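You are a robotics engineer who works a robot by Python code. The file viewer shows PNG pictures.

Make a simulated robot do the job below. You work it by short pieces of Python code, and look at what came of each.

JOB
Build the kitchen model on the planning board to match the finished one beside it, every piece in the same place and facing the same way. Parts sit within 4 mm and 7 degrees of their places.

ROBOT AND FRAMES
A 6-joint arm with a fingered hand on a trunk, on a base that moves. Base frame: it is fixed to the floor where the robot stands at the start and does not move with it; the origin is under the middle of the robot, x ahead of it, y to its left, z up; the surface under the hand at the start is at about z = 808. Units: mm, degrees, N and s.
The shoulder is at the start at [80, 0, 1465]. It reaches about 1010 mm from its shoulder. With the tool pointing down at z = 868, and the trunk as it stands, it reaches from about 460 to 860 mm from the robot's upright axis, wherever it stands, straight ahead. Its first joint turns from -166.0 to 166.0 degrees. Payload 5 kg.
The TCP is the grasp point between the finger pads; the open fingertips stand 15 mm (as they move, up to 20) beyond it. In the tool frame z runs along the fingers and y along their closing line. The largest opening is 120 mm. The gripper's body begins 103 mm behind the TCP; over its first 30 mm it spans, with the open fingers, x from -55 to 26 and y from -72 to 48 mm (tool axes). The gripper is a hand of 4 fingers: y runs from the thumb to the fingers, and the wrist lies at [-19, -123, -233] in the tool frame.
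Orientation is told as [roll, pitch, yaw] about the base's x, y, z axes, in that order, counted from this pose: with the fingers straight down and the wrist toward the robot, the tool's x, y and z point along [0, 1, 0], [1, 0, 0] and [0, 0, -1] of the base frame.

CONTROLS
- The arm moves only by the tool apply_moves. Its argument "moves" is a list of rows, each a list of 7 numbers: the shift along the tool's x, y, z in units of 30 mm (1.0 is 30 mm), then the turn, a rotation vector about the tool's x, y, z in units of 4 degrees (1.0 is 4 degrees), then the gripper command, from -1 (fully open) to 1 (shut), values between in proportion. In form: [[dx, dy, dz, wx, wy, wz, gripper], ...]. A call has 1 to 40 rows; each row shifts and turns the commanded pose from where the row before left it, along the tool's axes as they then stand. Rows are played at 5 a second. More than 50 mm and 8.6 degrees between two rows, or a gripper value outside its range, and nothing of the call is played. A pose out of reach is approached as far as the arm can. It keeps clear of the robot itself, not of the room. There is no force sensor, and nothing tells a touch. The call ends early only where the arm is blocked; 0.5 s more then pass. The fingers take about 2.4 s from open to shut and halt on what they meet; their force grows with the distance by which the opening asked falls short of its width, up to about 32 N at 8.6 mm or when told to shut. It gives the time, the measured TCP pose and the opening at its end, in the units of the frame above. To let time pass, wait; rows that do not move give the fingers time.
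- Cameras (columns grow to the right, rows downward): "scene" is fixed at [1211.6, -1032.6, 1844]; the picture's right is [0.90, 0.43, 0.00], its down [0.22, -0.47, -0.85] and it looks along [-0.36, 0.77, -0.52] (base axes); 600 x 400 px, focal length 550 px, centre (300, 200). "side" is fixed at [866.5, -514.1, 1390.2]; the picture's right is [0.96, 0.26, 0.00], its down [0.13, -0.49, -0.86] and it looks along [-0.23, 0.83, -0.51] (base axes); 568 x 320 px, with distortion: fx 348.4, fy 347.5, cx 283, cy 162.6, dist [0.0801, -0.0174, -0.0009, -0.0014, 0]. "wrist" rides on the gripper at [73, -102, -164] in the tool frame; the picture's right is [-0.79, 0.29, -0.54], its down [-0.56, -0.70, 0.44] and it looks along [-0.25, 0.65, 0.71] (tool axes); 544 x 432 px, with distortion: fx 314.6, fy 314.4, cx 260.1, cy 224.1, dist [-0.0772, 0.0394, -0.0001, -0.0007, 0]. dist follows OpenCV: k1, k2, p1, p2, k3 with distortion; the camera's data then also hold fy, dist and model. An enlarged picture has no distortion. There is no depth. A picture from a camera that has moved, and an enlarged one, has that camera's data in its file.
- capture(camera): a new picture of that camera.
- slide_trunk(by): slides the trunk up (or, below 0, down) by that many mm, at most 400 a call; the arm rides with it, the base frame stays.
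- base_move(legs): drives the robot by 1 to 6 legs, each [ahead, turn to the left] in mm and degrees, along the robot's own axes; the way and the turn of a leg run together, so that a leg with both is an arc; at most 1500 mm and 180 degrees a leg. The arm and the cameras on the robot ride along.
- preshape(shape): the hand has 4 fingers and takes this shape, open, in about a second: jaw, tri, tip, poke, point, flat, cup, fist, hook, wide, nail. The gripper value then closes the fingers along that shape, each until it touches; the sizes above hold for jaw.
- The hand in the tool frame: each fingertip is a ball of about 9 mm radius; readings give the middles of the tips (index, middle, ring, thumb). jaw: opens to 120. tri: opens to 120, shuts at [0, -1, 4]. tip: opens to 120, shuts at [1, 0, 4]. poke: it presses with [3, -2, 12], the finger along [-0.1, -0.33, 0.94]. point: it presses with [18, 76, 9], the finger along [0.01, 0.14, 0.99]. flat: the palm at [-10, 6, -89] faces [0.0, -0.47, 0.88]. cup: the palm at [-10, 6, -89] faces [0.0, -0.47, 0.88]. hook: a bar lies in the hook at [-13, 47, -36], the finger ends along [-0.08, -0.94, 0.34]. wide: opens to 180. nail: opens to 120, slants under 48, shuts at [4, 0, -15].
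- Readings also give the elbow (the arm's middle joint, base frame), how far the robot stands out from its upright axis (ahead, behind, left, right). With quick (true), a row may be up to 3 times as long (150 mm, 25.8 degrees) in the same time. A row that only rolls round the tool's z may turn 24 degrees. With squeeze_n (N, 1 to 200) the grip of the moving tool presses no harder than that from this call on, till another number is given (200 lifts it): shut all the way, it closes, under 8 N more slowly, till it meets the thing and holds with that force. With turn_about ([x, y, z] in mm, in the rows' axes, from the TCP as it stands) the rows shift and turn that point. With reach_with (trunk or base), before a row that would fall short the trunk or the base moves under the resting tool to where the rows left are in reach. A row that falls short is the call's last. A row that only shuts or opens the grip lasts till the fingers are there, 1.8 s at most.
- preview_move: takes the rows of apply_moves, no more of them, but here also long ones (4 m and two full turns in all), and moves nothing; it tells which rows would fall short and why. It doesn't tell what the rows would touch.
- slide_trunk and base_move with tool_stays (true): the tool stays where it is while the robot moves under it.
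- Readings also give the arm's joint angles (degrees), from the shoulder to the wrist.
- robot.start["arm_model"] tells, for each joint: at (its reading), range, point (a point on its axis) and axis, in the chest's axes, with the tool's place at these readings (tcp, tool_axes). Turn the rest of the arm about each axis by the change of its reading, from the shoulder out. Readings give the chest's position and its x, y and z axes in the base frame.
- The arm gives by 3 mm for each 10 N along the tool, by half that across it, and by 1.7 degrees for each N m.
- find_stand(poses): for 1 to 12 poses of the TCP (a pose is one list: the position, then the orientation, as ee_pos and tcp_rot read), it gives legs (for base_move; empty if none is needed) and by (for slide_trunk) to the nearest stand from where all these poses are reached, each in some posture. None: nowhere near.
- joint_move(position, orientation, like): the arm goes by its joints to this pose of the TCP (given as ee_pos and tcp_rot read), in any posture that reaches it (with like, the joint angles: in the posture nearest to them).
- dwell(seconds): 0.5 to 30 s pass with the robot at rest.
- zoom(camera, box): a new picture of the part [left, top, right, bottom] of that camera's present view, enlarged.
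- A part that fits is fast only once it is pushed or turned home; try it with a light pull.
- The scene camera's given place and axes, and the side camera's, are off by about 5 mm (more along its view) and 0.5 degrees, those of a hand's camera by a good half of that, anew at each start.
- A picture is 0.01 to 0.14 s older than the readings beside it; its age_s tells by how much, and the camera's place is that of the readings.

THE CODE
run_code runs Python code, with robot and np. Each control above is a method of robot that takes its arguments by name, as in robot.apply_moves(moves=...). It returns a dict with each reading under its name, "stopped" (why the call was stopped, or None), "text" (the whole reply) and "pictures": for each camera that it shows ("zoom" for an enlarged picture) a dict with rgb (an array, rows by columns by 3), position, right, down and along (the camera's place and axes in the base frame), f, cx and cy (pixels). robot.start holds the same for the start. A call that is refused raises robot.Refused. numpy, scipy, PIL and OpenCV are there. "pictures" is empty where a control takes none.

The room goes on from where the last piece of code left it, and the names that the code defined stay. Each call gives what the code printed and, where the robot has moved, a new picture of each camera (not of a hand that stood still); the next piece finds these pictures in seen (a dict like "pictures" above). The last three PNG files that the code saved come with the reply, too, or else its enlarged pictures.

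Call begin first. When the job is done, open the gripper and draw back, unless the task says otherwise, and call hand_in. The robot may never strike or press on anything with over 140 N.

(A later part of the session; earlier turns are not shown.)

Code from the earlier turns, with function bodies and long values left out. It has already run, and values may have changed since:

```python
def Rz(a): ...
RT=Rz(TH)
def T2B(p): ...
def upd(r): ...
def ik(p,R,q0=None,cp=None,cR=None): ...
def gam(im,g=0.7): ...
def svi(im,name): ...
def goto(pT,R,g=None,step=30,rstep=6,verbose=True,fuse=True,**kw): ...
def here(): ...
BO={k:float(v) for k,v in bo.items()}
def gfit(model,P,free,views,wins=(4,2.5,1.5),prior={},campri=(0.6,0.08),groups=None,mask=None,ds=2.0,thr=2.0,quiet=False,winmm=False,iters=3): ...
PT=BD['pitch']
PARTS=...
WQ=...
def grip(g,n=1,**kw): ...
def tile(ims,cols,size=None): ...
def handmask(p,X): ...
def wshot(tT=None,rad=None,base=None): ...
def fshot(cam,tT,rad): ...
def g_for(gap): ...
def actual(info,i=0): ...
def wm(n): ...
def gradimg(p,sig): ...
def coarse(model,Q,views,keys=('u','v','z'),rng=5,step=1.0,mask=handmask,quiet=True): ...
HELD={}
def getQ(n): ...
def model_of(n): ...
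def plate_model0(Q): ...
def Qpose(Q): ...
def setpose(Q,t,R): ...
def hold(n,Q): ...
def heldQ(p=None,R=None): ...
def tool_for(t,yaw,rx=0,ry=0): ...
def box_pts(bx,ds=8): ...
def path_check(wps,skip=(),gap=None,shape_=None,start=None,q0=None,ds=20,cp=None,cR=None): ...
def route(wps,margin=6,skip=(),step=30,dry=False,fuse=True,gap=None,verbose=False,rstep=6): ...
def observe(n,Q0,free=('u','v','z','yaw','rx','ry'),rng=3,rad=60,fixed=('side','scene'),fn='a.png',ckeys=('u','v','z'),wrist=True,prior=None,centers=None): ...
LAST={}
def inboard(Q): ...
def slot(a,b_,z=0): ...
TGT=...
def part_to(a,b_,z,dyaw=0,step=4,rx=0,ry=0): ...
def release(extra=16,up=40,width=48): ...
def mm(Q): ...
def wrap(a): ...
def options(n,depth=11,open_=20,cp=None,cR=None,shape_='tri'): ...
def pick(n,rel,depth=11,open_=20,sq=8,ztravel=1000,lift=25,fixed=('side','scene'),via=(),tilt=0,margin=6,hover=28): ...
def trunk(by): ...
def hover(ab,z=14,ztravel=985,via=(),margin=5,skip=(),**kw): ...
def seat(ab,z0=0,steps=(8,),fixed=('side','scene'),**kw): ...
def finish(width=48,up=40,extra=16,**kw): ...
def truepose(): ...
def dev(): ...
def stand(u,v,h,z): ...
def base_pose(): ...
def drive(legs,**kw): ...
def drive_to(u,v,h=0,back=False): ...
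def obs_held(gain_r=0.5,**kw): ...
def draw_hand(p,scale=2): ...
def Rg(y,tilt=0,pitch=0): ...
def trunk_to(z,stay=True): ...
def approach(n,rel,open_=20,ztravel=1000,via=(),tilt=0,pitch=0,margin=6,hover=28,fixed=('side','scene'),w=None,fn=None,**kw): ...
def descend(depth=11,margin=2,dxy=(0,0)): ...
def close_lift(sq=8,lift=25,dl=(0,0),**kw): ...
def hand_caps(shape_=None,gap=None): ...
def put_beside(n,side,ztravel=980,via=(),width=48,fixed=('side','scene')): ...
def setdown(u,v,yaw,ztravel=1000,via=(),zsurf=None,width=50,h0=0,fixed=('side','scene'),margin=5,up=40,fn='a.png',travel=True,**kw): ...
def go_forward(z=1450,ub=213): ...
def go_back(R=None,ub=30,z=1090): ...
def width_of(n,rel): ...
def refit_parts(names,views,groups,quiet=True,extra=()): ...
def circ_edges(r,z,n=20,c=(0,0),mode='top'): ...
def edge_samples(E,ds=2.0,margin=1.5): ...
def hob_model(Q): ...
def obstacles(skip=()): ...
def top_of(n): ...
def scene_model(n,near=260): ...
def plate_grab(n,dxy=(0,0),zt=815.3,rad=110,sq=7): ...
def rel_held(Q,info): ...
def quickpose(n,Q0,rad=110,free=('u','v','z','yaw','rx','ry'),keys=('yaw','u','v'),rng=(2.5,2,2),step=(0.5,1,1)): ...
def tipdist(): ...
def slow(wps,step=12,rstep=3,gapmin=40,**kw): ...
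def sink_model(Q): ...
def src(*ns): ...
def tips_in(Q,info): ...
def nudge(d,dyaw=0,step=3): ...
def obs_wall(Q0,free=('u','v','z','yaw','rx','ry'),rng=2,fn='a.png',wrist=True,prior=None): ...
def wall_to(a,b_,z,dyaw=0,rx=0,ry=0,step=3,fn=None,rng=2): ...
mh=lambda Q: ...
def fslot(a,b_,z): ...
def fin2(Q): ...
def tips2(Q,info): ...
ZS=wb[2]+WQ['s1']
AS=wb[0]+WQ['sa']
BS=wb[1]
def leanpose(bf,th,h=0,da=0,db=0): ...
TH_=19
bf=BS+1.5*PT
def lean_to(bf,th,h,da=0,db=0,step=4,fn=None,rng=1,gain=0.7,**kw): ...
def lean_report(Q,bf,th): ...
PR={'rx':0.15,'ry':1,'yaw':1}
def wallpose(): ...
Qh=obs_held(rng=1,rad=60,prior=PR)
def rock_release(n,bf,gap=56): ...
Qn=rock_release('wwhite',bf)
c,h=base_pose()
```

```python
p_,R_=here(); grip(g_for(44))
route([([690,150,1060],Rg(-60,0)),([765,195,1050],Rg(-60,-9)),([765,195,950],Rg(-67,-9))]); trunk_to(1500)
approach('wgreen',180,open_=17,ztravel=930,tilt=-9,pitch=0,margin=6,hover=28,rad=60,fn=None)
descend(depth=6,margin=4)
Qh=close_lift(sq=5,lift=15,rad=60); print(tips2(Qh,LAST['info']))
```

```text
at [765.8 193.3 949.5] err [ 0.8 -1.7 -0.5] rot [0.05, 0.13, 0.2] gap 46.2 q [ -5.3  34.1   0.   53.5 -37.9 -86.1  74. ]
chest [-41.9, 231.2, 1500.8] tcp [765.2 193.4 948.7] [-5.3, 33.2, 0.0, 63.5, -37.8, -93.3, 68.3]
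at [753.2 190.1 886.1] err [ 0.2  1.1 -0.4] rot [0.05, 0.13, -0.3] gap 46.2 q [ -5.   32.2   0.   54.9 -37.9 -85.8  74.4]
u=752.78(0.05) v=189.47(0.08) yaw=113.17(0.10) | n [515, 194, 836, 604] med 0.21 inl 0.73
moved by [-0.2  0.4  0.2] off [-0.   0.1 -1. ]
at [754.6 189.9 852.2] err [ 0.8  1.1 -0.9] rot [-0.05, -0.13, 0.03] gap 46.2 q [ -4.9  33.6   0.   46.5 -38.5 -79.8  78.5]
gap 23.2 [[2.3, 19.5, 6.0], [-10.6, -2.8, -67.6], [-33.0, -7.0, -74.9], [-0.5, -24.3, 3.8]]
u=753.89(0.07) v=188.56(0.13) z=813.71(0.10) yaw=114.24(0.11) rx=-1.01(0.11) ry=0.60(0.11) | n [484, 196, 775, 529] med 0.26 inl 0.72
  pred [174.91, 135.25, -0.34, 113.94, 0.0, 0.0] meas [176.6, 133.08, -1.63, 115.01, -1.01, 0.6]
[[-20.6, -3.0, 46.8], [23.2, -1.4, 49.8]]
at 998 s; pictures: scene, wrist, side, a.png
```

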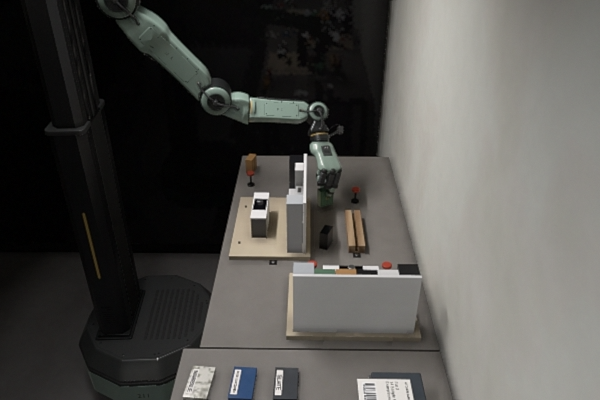

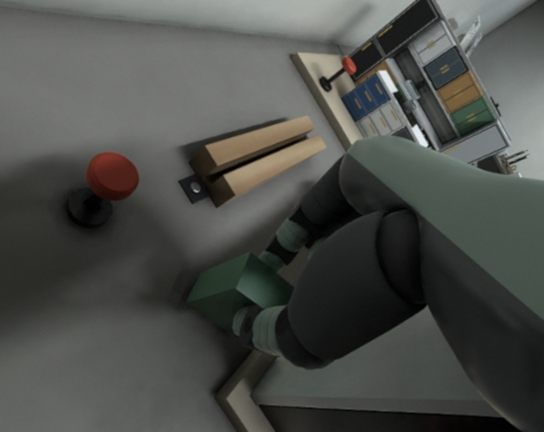

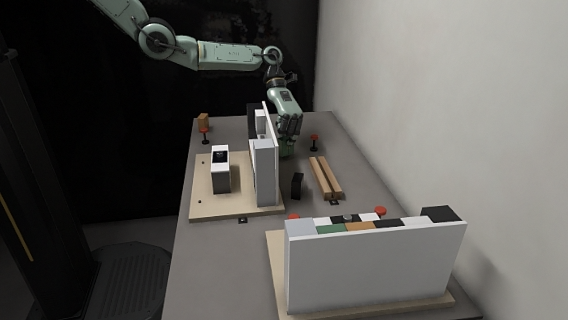

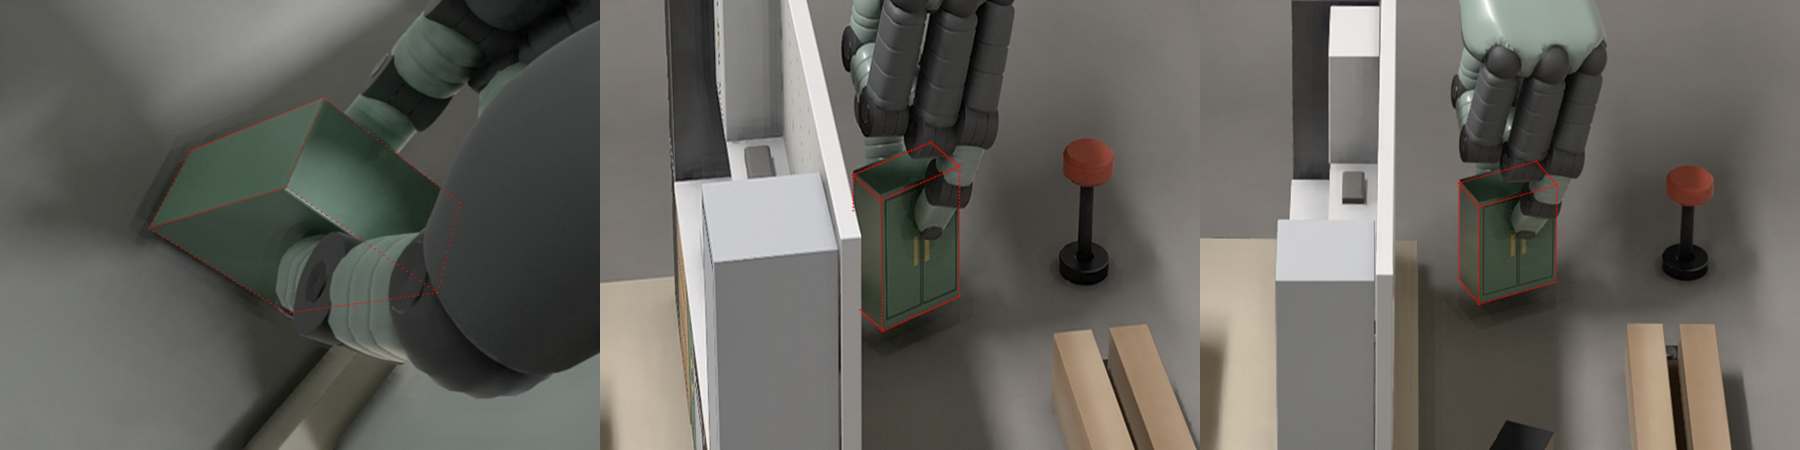

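```python
wp=[tool_for([760,260,825],113),tool_for([720,330,825],113),tool_for([575,320,822],110),tool_for([572,318,812],110)]
slow(wp,step=15,rstep=4,gapmin=18,margin=8); upd(robot.dwell(seconds=0.5))
setdown(572,318,110,width=26.6,up=40,travel=False,rad=60,fn=None)
trunk_to(1552)
approach('wgreen',-90,open_=16,ztravel=915,tilt=10,pitch=0,margin=6,hover=25,rad=60,fn=None,via=[([572,318,915],Rg(-25,0))])
descend(depth=1.0,margin=2); upd(robot.dwell(seconds=0.5))
Qm,info=observe('wgreen',PARTS['wgreen'],free=('u','v','yaw'),rng=0,rad=60); print(tips2(Qm,info))
```

```text
at [761.8 261.9 879. ] err [ 0.8  1.8 -0.4] rot [0.03, -0.01, -0.12] gap 23.0 q [-11.4  39.    0.   41.6 -37.3 -85.9  83.6]
at [719.8 330.7 878.6] err [-1.2  0.7 -0.8] rot [0.03, -0.01, -0.12] gap 22.9 q [-18.8  34.5   0.   49.8 -36.4 -93.2  87.3]
at [576.5 318.9 876.6] err [ 0.5 -1.   0.2] rot [0.06, -0.11, 0.18] gap 22.9 q [ -24.1   12.1    0.    84.5  -36.7 -107.7   86.4]
at [573.9 317.6 866.5] err [ 0.9 -0.4  0.1] rot [0.12, 0.02, 0.18] gap 22.9 q [ -24.    11.7    0.    83.5  -36.4 -106.6   87.2]
u=571.34(0.06) v=317.74(0.11) z=812.63(0.08) yaw=109.68(0.12) rx=0.25(0.08) ry=0.12(0.14) | n [638, 188, 1271, 906] med 0.27 inl 0.70
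  pred [-6.9, 260.03, -3.33, 110.79, -0.0, -0.01] meas [-7.67, 259.79, -2.71, 110.45, 0.25, 0.12]
u=571.62(0.04) v=320.22(0.08) yaw=110.40(0.10) | n [999, 231, 1300, 999] med 0.28 inl 0.68
chest [-39.9, 231.5, 1547.9] tcp [573.8 318.9 893.8] [-24.0, 12.0, 0.0, 79.6, -35.9, -103.7, 89.3]
at [572.3 322.  883.4] err [ 0.7  1.8 -0.1] rot [0.2, -0.25, 0.1] gap 65.5 q [  4.3  -6.2   0.   97.7  24.1 -60.8 -24.6]
u=571.35(0.04) v=321.24(0.08) yaw=110.21(0.07) | n [272, 169, 1269, 993] med 0.32 inl 0.68
moved by [-0.3  1.  -0.2] off [-0.3  1.2 -0.5]
at [572.  319.  859.3] err [-0.7 -1.1  1.5] rot [0.29, -0.21, 0.19] gap 65.5 q [  4.5  -5.8   0.   93.1  25.2 -57.  -26.9]
u=571.39(0.05) v=321.45(0.11) yaw=110.45(0.21) | n [114, 45, 1234, 938] med 0.34 inl 0.67
[[-1.7, -41.0, 54.6], [-2.2, 43.8, 55.7]]
at 1021 s; pictures: scene, wrist, side, a.png
```

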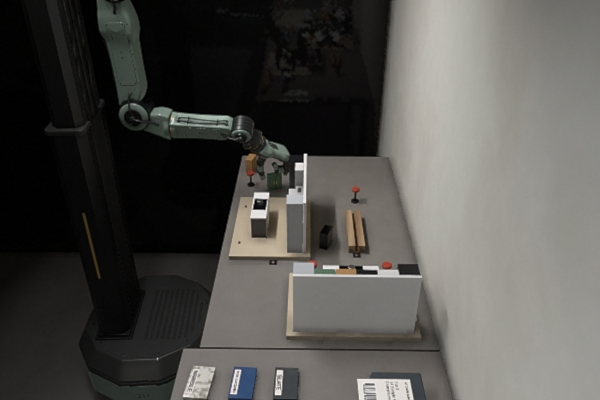

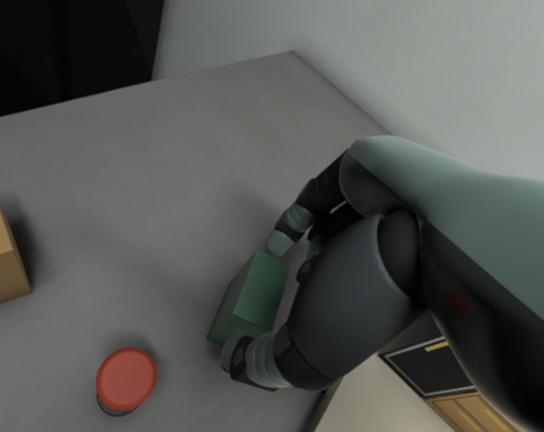

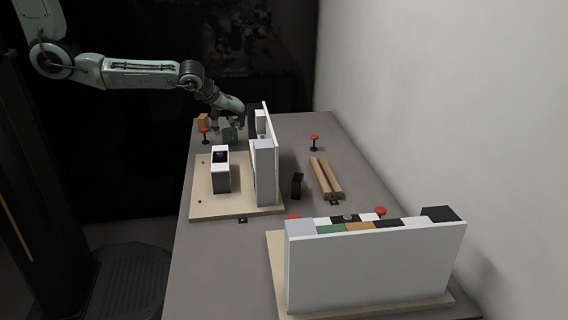

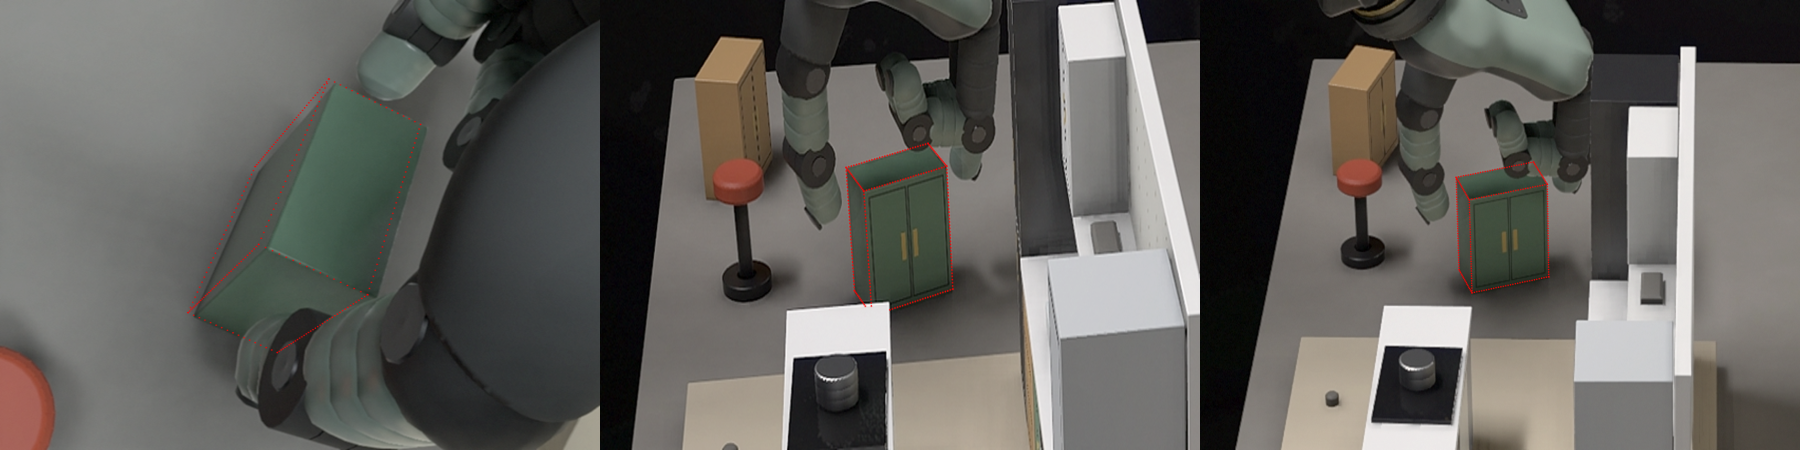

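```python
p_,R_=here(); goto(p_+[0,0.5,-2.5],R_,fuse=False); upd(robot.dwell(seconds=0.5))
Qm,info=observe('wgreen',PARTS['wgreen'],free=('u','v','yaw'),ckeys=('u','v'),rng=3,rad=60,fn='b.png'); print(tips2(Qm,info)); PARTS['wgreen'].update(Qm)
Qh=close_lift(sq=5,lift=15,rad=60); print(tips2(Qh,LAST['info']))
```

```text
at [571.7 319.1 857.1] err [-1.  -1.6  1.8] rot [0.2, -0.25, 0.19] gap 65.5 q [  4.4  -5.7   0.   92.7  25.2 -56.6 -26.9]
u=571.43(0.05) v=320.95(0.11) yaw=110.24(0.08) | n [240, 182, 1230, 936] med 0.34 inl 0.68
[[1.2, -41.8, 51.5], [0.3, 43.0, 52.5]]
gap 46.6 [[-0.4, 31.3, 4.2], [-10.9, -3.1, -67.1], [-33.5, -6.8, -75.0], [-0.7, -34.0, 2.9]]
u=571.09(0.07) v=319.13(0.14) z=815.33(0.10) yaw=110.38(0.08) rx=0.12(0.11) ry=0.08(0.10) | n [267, 154, 1272, 880] med 0.27 inl 0.68
  pred [-7.95, 262.88, -0.34, 111.01, -0.0, 0.0] meas [-7.93, 261.18, -0.01, 111.15, 0.12, 0.08]
[[0.9, -32.3, 51.1], [0.4, 33.0, 52.3]]
at 1026 s; pictures: scene, wrist, side, b.png, a.png
```

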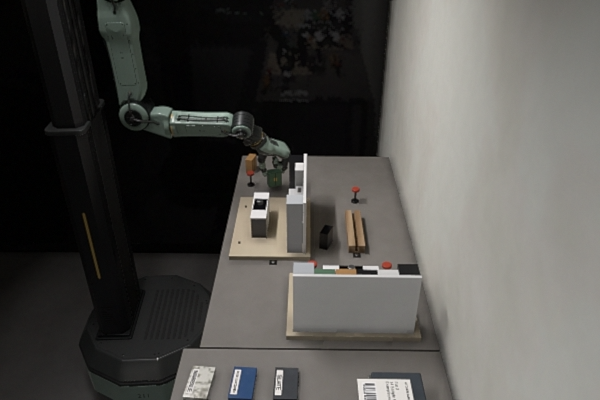

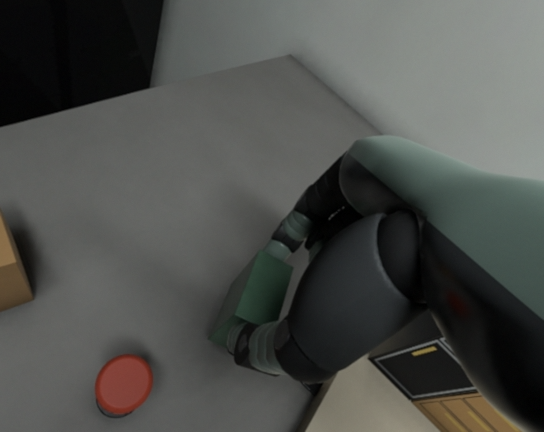

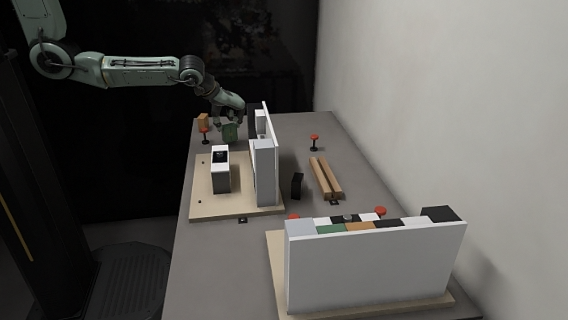

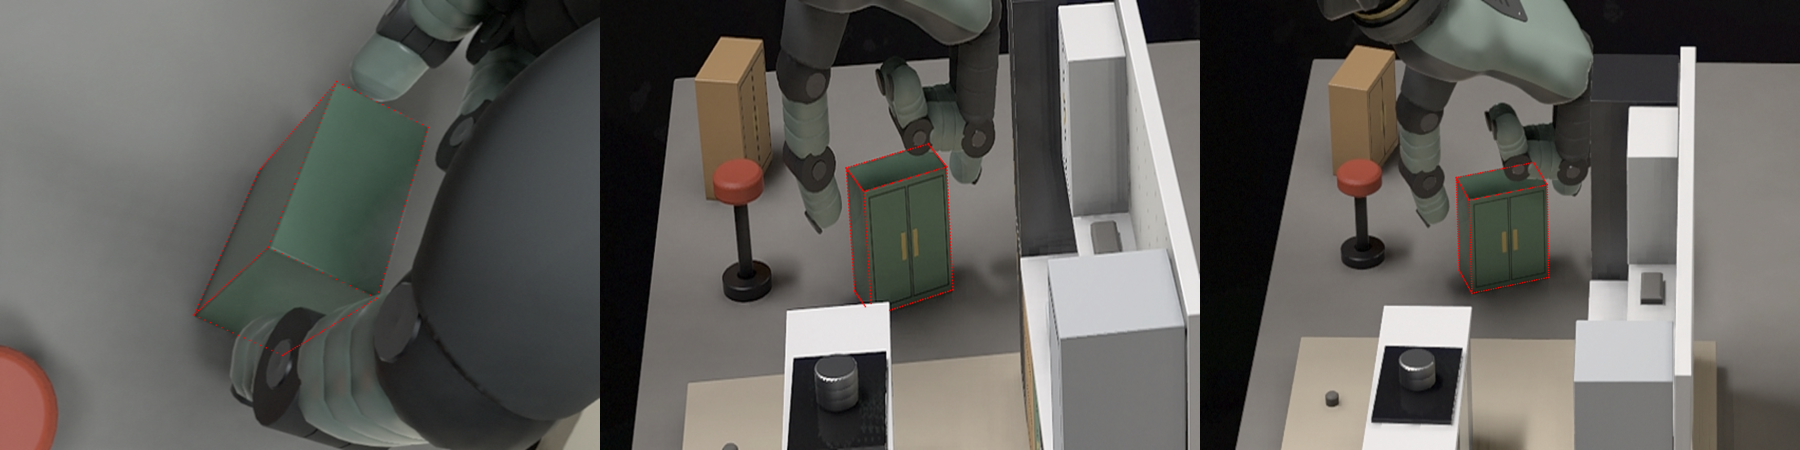

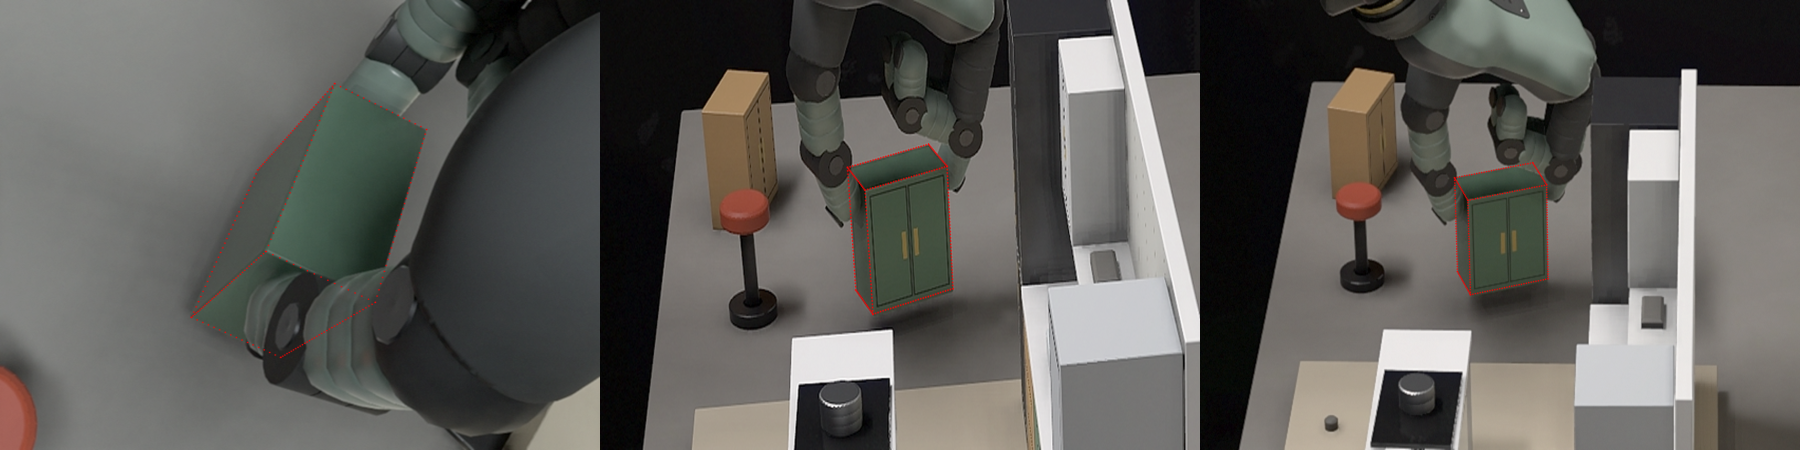

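```python
TH_=-21; bf=TGT['wgreen'][1]
a_,b_,z_=leanpose(bf,TH_)
wp=[tool_for([565,310,935],95),tool_for([560,170,945],35),tool_for(slot(5,10,ZS+25),BO['yaw'],-8),tool_for(slot(25,b_+8,z_+18),BO['yaw'],TH_)]
slow(wp,step=15,rstep=4,gapmin=40,margin=6); upd(robot.dwell(seconds=0.5))
Qh=obs_held(gain_r=1,rng=3,rad=60); print(tips2(Qh,LAST['info']))
route([tool_for(slot(*leanpose(bf,TH_,12,-7,2)),BO['yaw'],TH_),tool_for(slot(*leanpose(bf,TH_,0,0,0)),BO['yaw'],TH_)],dry=True,skip=('wall',))
```

```text
at [567.3 311.1 989. ] err [ 0.4  0.1 -1. ] rot [-0.19, -0.0, 0.17] gap 46.6 q [  0.8  -8.9   0.  118.4  10.2 -72.7   0.5]
at [ 560.3  169.6 1001.3] err [-1.5  0.8  1.3] rot [-0.4, 0.07, 0.07] gap 45.5 q [  1.4  -9.7   0.  121.  -25.8 -82.3  56.6]
at [ 579.7   72.6 1011.9] err [-1.8 -0.9  1.2] rot [0.12, 0.11, 0.02] gap 45.7 q [  3.2   1.3   0.  108.3 -45.3 -96.1  82.5]
at [ 599.9    6.9 1011.3] err [-0.7 -1.5  1.3] rot [0.32, 0.13, -0.0] gap 45.9 q [  6.5   3.5   0.   99.  -56.8 -86.3  83.9]
u=598.96(0.05) v=-12.34(0.13) z=958.73(0.09) yaw=-0.69(0.06) rx=-20.77(0.17) ry=-0.17(0.06) | n [1223, 602, 1072, 943] med 0.26 inl 0.71
  pred [24.9, -67.1, 142.8, -0.0, -20.96, 0.02] meas [24.39, -69.89, 143.39, 0.08, -20.77, -0.17]
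[[1.0, -31.8, 52.4], [0.6, 33.7, 53.6]]
route {'e': 0.0, 'dq': np.float64(6.0), 'clear': [(4.0, 'held', 'tgrey', 1), (7.6, 'hand', 'tgrey', 1), (37.4, 'hand', 'wwhite', 1), (39.2, 'held', 'counter', 1)], 'q': array([  6.4,  12.6,   0. ,  83.8, -57.7, -83.1,  89.1]), 'q6': (np.float64(-85.5), np.float64(-83.1)), 'elb': np.float64(83.8)}
at 1036 s; pictures: scene, wrist, side, a.png
```

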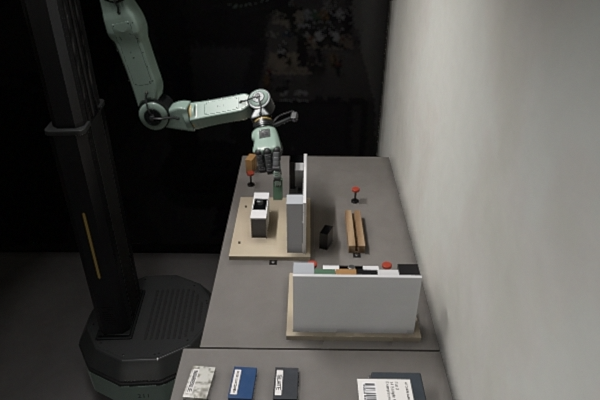

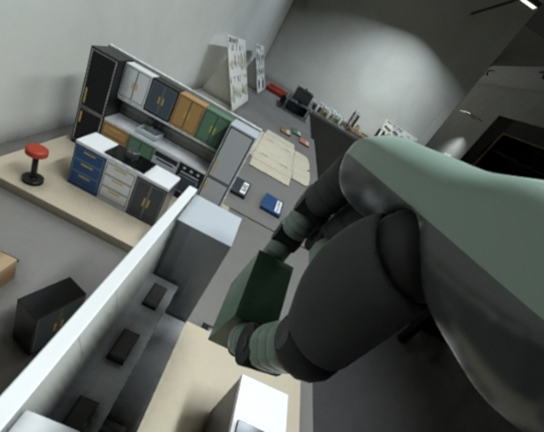

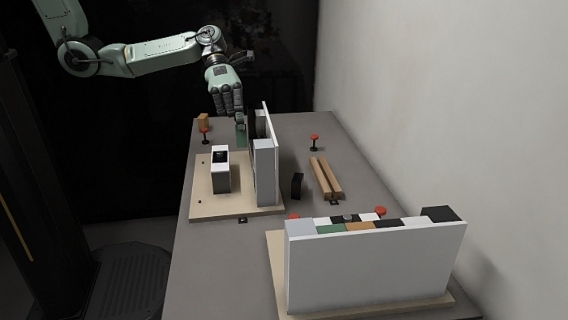

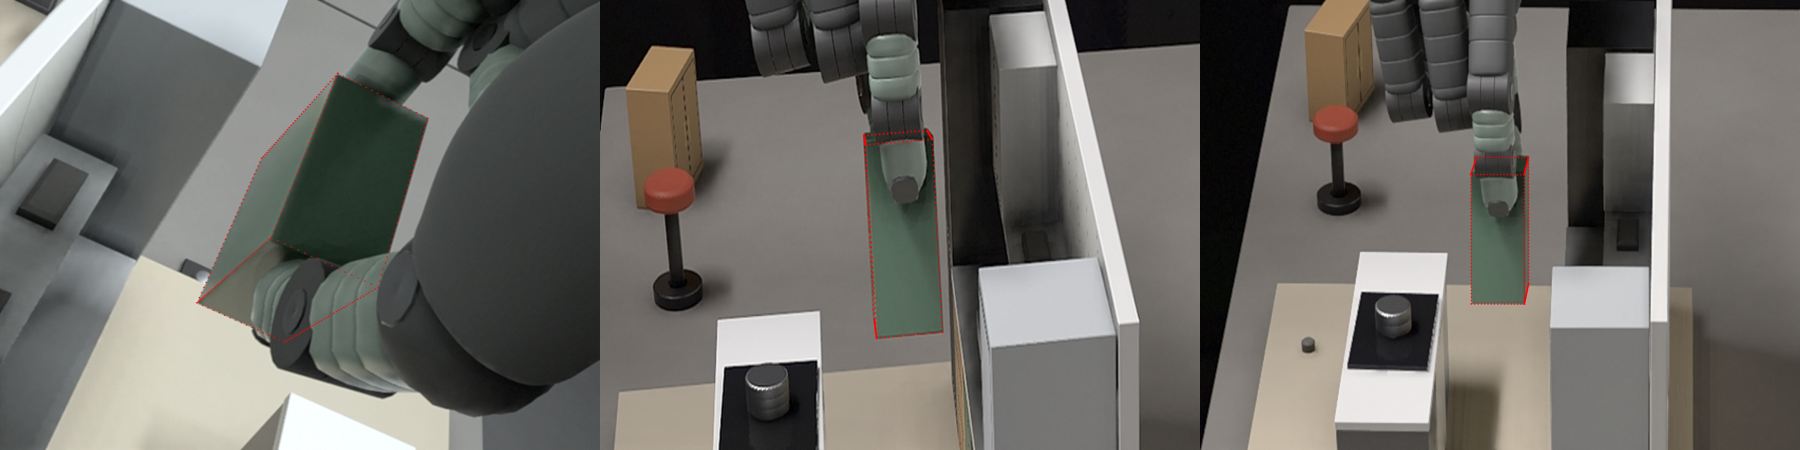

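```python
REL={}
def set_rel(Q,info):
    pa,Ra=actual(info); Rt=RT.T@Ra; t,Rp=Qpose(Q); REL.update(t=Rt.T@(t-pa),R=Rt.T@Rp)
def from_rel(n,info):
    pa,Ra=actual(info); Rt=RT.T@Ra; return setpose(getQ(n),pa+Rt@REL['t'],Rt@REL['R'])
def obs_rel(bf,th,fn=None,rad=60):
    n=HELD['n']; Q,info=observe(n,heldQ(),rng=1,rad=rad,fn=None,prior={'rx':0.3,'ry':0.5,'yaw':0.5})
    Qa=from_rel(n,info); print('  by hand pose',inboard(Qa)); lean_report(Qa,bf,th)
    Q,info=observe(n,Qa,rng=0,rad=rad,fn=fn,prior={'rx':0.2,'ry':0.5,'yaw':0.5,'z':0.4}); print('  by fit',inboard(Q)); lean_report(Q,bf,th)
    hold(n,Q); return Q
def lean_go(bf,th,h,da=0,db=0,step=4,fn=None):
    a_,b_,z_=leanpose(bf,th,h,da,db); pt,Rt_=tool_for(slot(a_,b_,z_),BO['yaw'],th,0)
    goto(pt,Rt_,step=step,rstep=1,fuse=False,verbose=False); upd(robot.dwell(seconds=0.5)); return obs_rel(bf,th,fn)
set_rel(Qh,LAST['info'])
Qh=lean_go(bf,TH_,13,-7,3,step=8)
Qh=lean_go(bf,TH_,6,-1.0,0,fn='a.png')
```

```text
u=656.58(0.10) v=-12.38(0.21) z=953.21(0.19) yaw=-0.74(0.07) rx=-20.99(0.19) ry=-0.20(0.11) | n [1131, 545, 724, 748] med 0.36 inl 0.63
  by hand pose [81.61, -70.62, 136.76, 0.09, -21.28, -0.12]
   low edge off [-6.52, 4.28, 12.0] top a -6.65 tips [[1.0, -31.8, 52.4], [0.6, 33.7, 53.6]] gap 45.9
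u=656.07(0.10) v=-13.20(0.21) z=952.41(0.18) yaw=-0.26(0.08) rx=-21.40(0.15) ry=0.25(0.11) | n [1133, 538, 730, 746] med 0.32 inl 0.65
  by fit [81.51, -69.98, 137.07, 0.51, -21.4, 0.25]
   low edge off [-6.86, 4.89, 12.25] top a -6.56 tips [[0.6, -32.5, 51.5], [0.8, 33.0, 52.9]] gap 45.9
u=662.58(0.27) v=-17.51(0.36) z=947.73(0.25) yaw=-1.02(0.17) rx=-20.81(0.20) ry=0.06(0.28) | n [997, 496, 694, 797] med 0.34 inl 0.65
  by hand pose [88.27, -75.8, 131.47, -0.4, -20.65, -0.42]
   low edge off [0.39, -0.81, 6.97] top a -0.1 tips [[1.0, -31.8, 52.4], [0.6, 33.7, 53.6]] gap 45.9
u=662.39(0.26) v=-18.70(0.38) z=947.02(0.19) yaw=-1.19(0.16) rx=-20.67(0.17) ry=-0.12(0.27) | n [987, 488, 689, 789] med 0.36 inl 0.61
  by fit [87.89, -75.39, 131.67, -0.42, -20.67, -0.12]
   low edge off [-0.03, -0.41, 7.16] top a -0.19 tips [[1.1, -32.2, 51.9], [0.8, 33.3, 53.2]] gap 45.9
at 1040 s; pictures: scene, wrist, side, a.png
```

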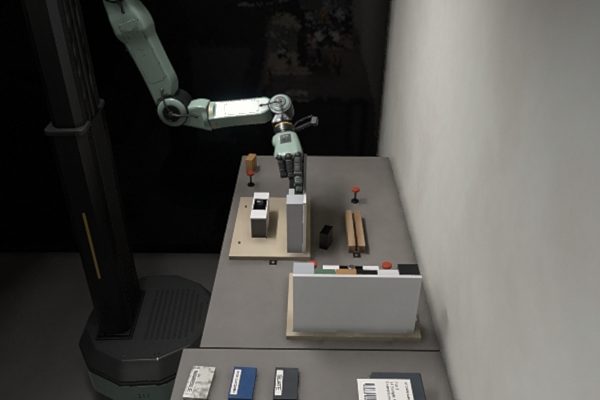

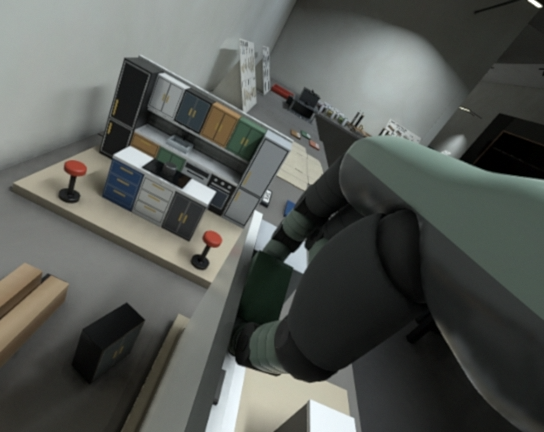

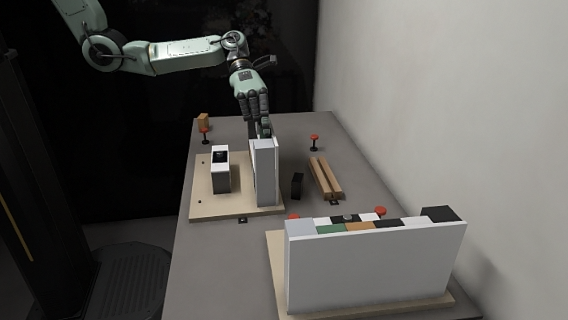

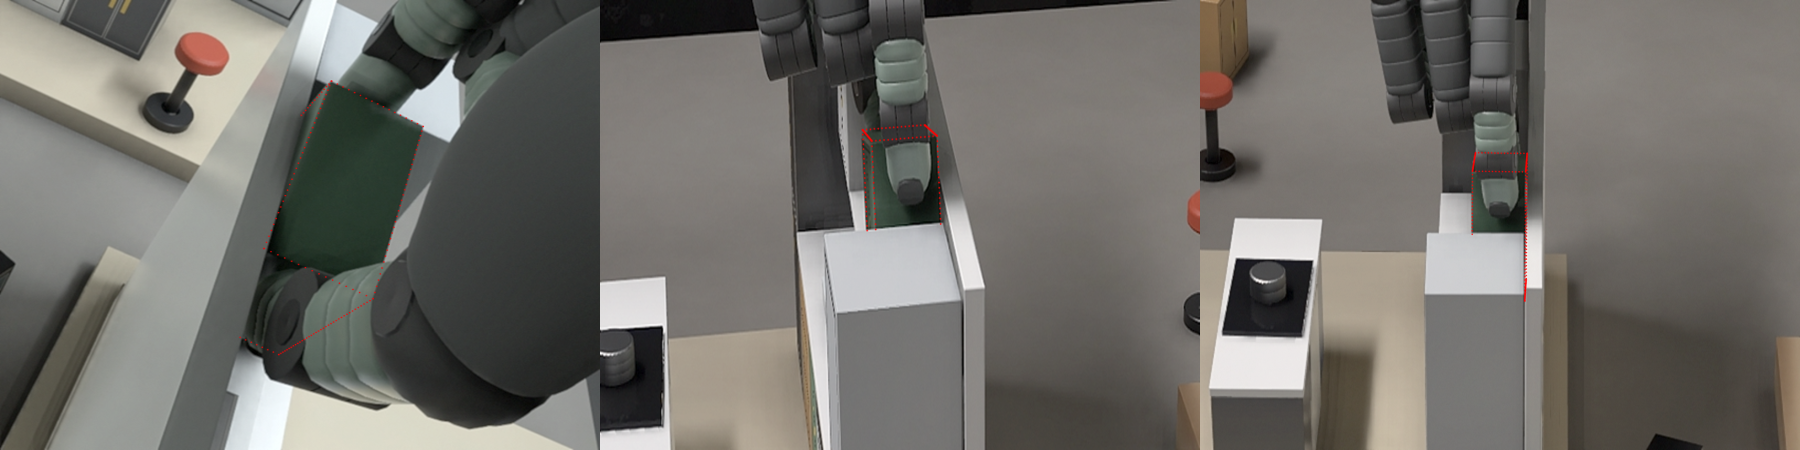

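```python
nudge([-0.3,0,-6.9],step=2)
Qh=obs_rel(bf,TH_,fn='a.png'); wallpose();
```

```text
u=662.49(0.48) v=-18.37(0.47) z=940.21(0.29) yaw=-1.11(0.35) rx=-20.59(0.27) ry=-0.02(0.45) | n [992, 455, 606, 823] med 0.41 inl 0.56
  by hand pose [87.5, -76.98, 125.41, -0.4, -20.62, -0.28]
   low edge off [-0.41, -1.99, 0.91] top a -0.74 tips [[1.0, -31.8, 52.4], [0.6, 33.7, 53.6]] gap 46.4
u=662.46(0.39) v=-20.41(0.43) z=940.93(0.21) yaw=-1.17(0.30) rx=-20.60(0.19) ry=-0.07(0.37) | n [1001, 447, 608, 845] med 0.42 inl 0.57
  by fit [87.99, -77.1, 125.59, -0.4, -20.6, -0.07]
   low edge off [0.05, -2.1, 1.1] top a -0.05 tips [[0.3, -31.6, 52.0], [-0.1, 33.9, 53.2]] gap 46.4
u=681.46(0.07) yaw=-0.78(0.02) ry=-0.23(0.02) | n [307, 162, 131, 3, 3, 3] med 0.21 inl 0.94
at 1041 s; pictures: scene, wrist, side, a.png
```

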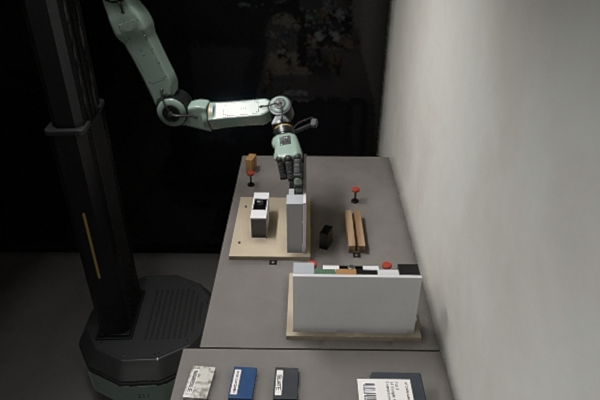

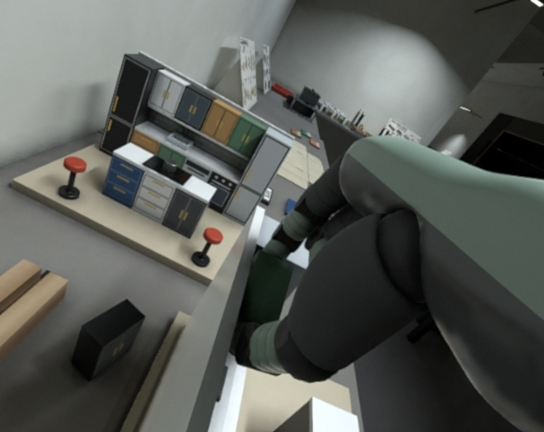

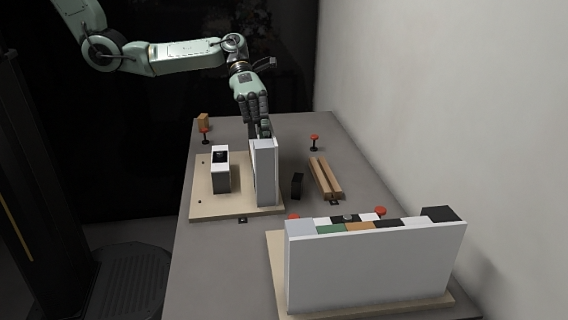

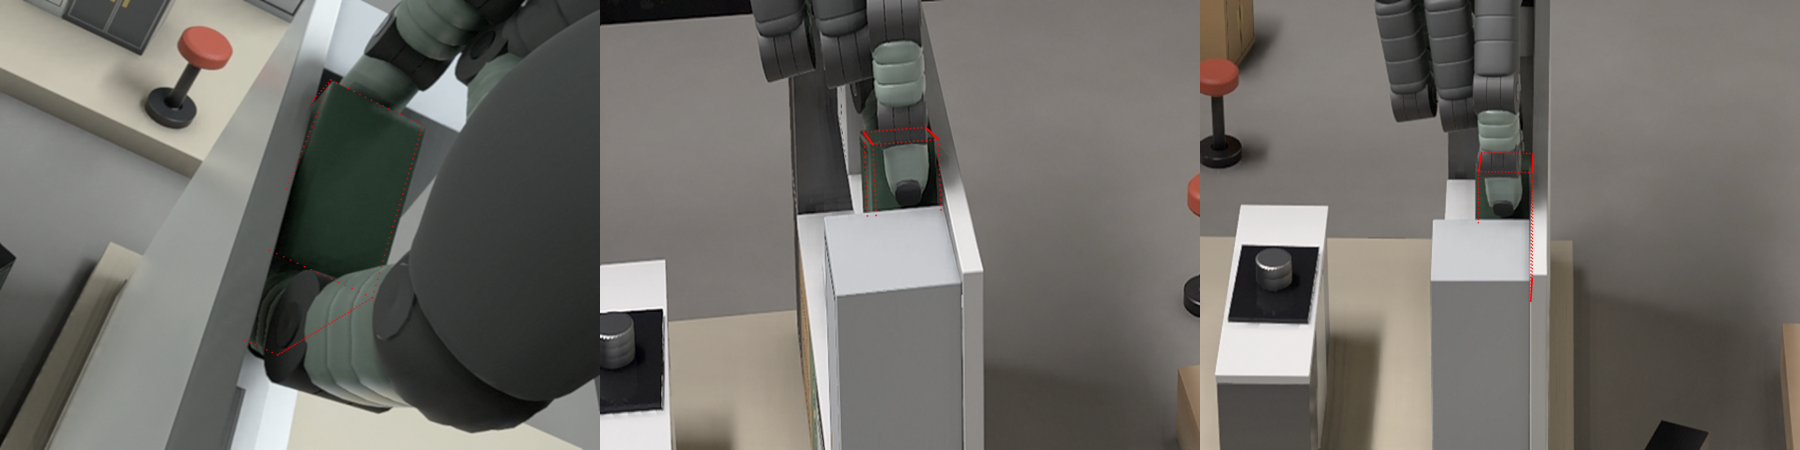

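```python
def nudge_raw(d,step=3):
    p_,R_=here(); goto(p_+Rz(BO['yaw'])@np.array(d,float),R_,step=step,fuse=False,verbose=False)
nudge([-0.3,1.5,3.5],step=2)
WQ.update(wallpose())
Qh=obs_rel(bf,TH_)
e=lean_report(Qh,bf,TH_)
nudge([0,-0.6*e[1],0.4-e[2]],step=2)
WQ.update(wallpose())
Qh=obs_rel(bf,TH_,fn='a.png')
```

```text
u=681.46(0.07) yaw=-0.78(0.02) ry=-0.23(0.02) | n [308, 161, 134, 3, 3, 3] med 0.20 inl 0.93
u=662.76(0.36) v=-15.07(0.46) z=947.17(0.28) yaw=-1.24(0.23) rx=-20.51(0.24) ry=0.01(0.34) | n [1010, 465, 683, 804] med 0.37 inl 0.59
  by hand pose [86.66, -75.73, 126.42, -0.32, -20.73, -0.46]
   low edge off [-1.26, -0.75, 1.88] top a -1.78 tips [[1.0, -31.8, 52.4], [0.6, 33.7, 53.6]] gap 46.4
u=661.29(0.29) v=-18.34(0.32) z=942.37(0.18) yaw=-0.75(0.18) rx=-20.73(0.18) ry=-0.40(0.29) | n [1011, 476, 708, 822] med 0.37 inl 0.61
  by fit [86.79, -75.05, 127.03, 0.02, -20.73, -0.4]
   low edge off [-1.27, -0.07, 2.48] top a -1.72 tips [[0.7, -32.4, 51.4], [0.7, 33.2, 52.6]] gap 46.4
   low edge off [-1.27, -0.07, 2.48] top a -1.72 tips [[0.7, -32.4, 51.4], [0.7, 33.2, 52.6]] gap 46.4
u=681.46(0.07) yaw=-0.78(0.02) ry=-0.23(0.02) | n [310, 162, 137, 3, 3, 3] med 0.21 inl 0.93
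u=662.74(0.42) v=-18.00(0.32) z=941.07(0.18) yaw=-0.75(0.34) rx=-20.72(0.22) ry=-0.53(0.38) | n [982, 447, 698, 827] med 0.39 inl 0.59
  by hand pose [86.78, -75.92, 124.66, -0.33, -20.73, -0.49]
   low edge off [-1.13, -0.94, 0.12] top a -1.68 tips [[1.0, -31.8, 52.4], [0.6, 33.7, 53.6]] gap 46.4
u=661.43(0.35) v=-19.79(0.61) z=939.88(0.33) yaw=-1.43(0.27) rx=-20.71(0.19) ry=-0.22(0.35) | n [995, 448, 707, 847] med 0.40 inl 0.60
  by fit [86.95, -76.5, 124.54, -0.66, -20.71, -0.22]
   low edge off [-0.86, -1.51, 0.01] top a -1.13 tips [[0.6, -31.3, 52.6], [-0.1, 34.2, 53.8]] gap 46.4
at 1044 s; pictures: scene, wrist, side, a.png
```

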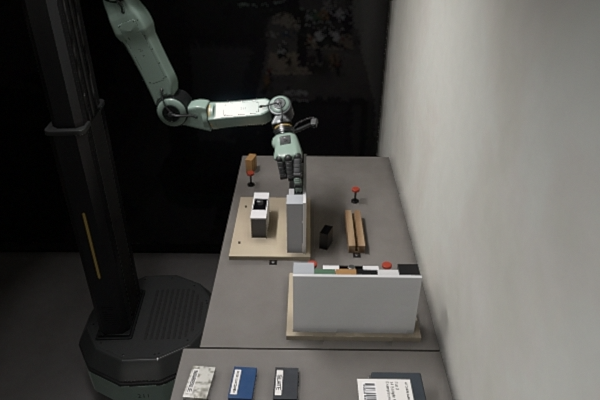

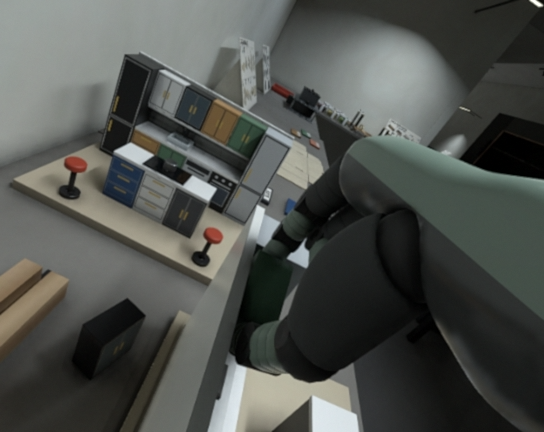

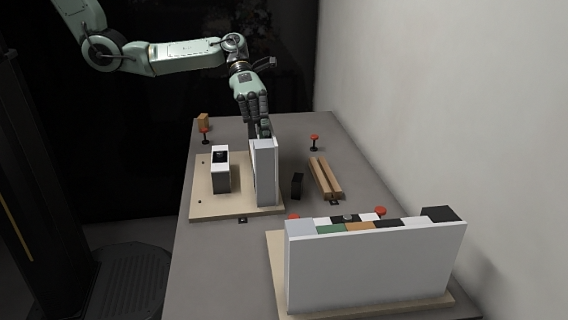

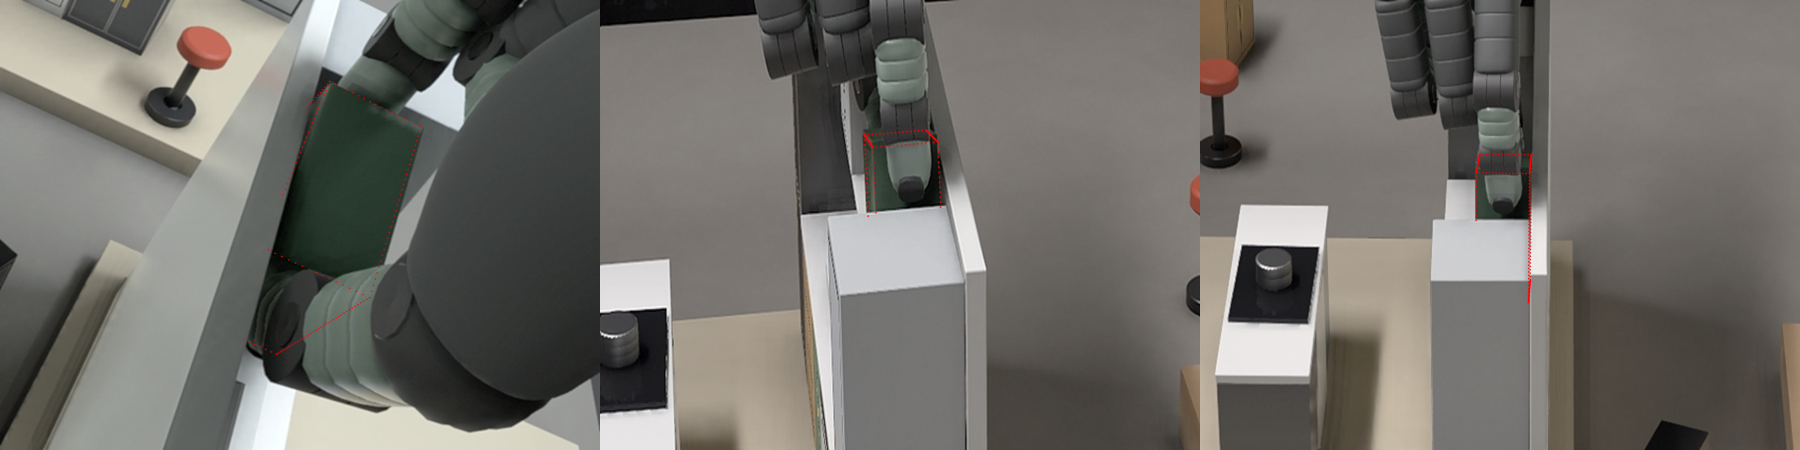

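```python
nudge([0,1.0,0.2],step=2)
Qh=obs_rel(bf,TH_); e=lean_report(Qh,bf,TH_)
if abs(e[1])<1.2 and -1.9<e[0]<0.6 and e[2]<2:
    Qn=rock_release('wgreen',bf,gap=55); wallpose()
```

```text
u=662.28(0.46) v=-20.22(1.24) z=941.48(0.82) yaw=-1.40(0.36) rx=-20.70(0.29) ry=-0.22(0.46) | n [993, 440, 703, 827] med 0.39 inl 0.59
  by hand pose [85.76, -74.54, 124.78, -0.33, -20.71, -0.49]
   low edge off [-2.14, 0.44, 0.25] top a -2.71 tips [[1.0, -31.8, 52.4], [0.6, 33.7, 53.6]] gap 46.4
u=660.48(0.29) v=-16.75(0.34) z=940.85(0.21) yaw=-0.80(0.18) rx=-20.73(0.16) ry=-0.43(0.28) | n [1035, 483, 709, 825] med 0.37 inl 0.59
  by fit [85.96, -73.47, 125.5, -0.03, -20.73, -0.43]
   low edge off [-2.07, 1.51, 0.96] top a -2.56 tips [[0.6, -32.6, 51.1], [0.6, 32.9, 52.3]] gap 46.4
   low edge off [-2.07, 1.51, 0.96] top a -2.56 tips [[0.6, -32.6, 51.1], [0.6, 32.9, 52.3]] gap 46.4
at 1045 s; pictures: scene, wrist, side, 2158_zoom.png, 2159_zoom.png, 2160_zoom.png
```

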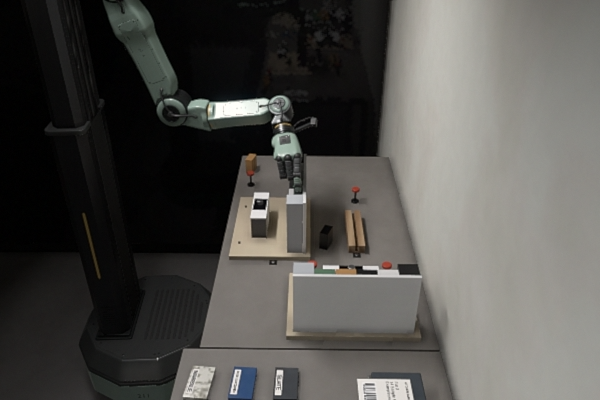

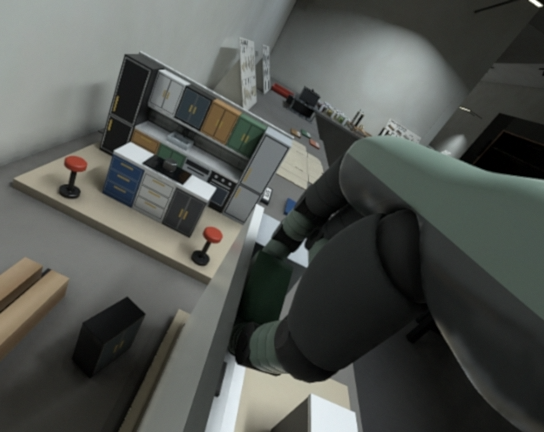

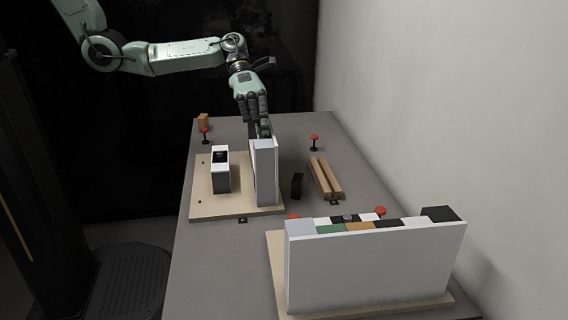

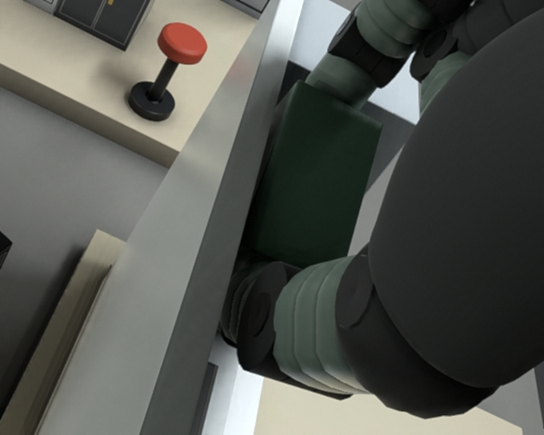

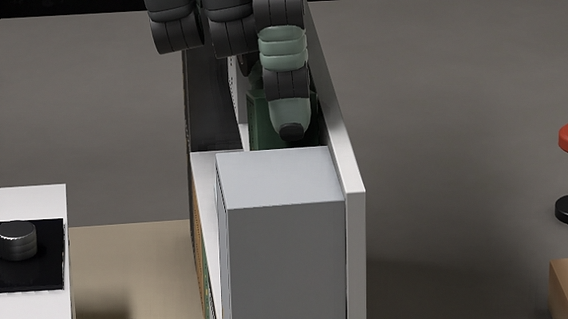

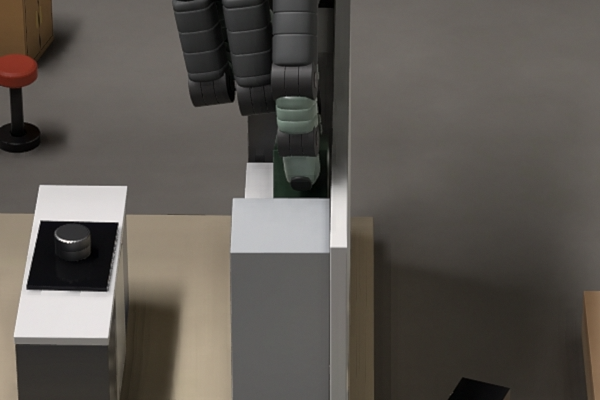

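```python
nudge([1.3,-0.2,0],step=2)
Qh=obs_rel(bf,TH_,fn='a.png'); e=lean_report(Qh,bf,TH_); wallpose();
```

```text
u=662.62(0.32) v=-16.22(0.44) z=941.67(0.18) yaw=-0.99(0.25) rx=-20.74(0.29) ry=-0.34(0.31) | n [991, 454, 694, 824] med 0.36 inl 0.63
  by hand pose [88.04, -74.15, 125.36, -0.31, -20.69, -0.51]
   low edge off [0.13, 0.83, 0.83] top a -0.45 tips [[1.0, -31.8, 52.4], [0.6, 33.7, 53.6]] gap 46.4
u=662.60(0.31) v=-16.68(0.34) z=941.20(0.14) yaw=-0.87(0.24) rx=-20.69(0.19) ry=-0.50(0.31) | n [986, 461, 694, 822] med 0.37 inl 0.62
  by fit [88.08, -73.37, 125.86, -0.1, -20.69, -0.5]
   low edge off [0.09, 1.62, 1.34] top a -0.48 tips [[0.9, -32.3, 51.4], [0.7, 33.2, 52.7]] gap 46.4
   low edge off [0.09, 1.62, 1.34] top a -0.48 tips [[0.9, -32.3, 51.4], [0.7, 33.2, 52.7]] gap 46.4
u=681.46(0.07) yaw=-0.78(0.02) ry=-0.24(0.02) | n [302, 161, 121, 3, 3, 3] med 0.21 inl 0.93
at 1046 s; pictures: scene, wrist, side, a.png
```

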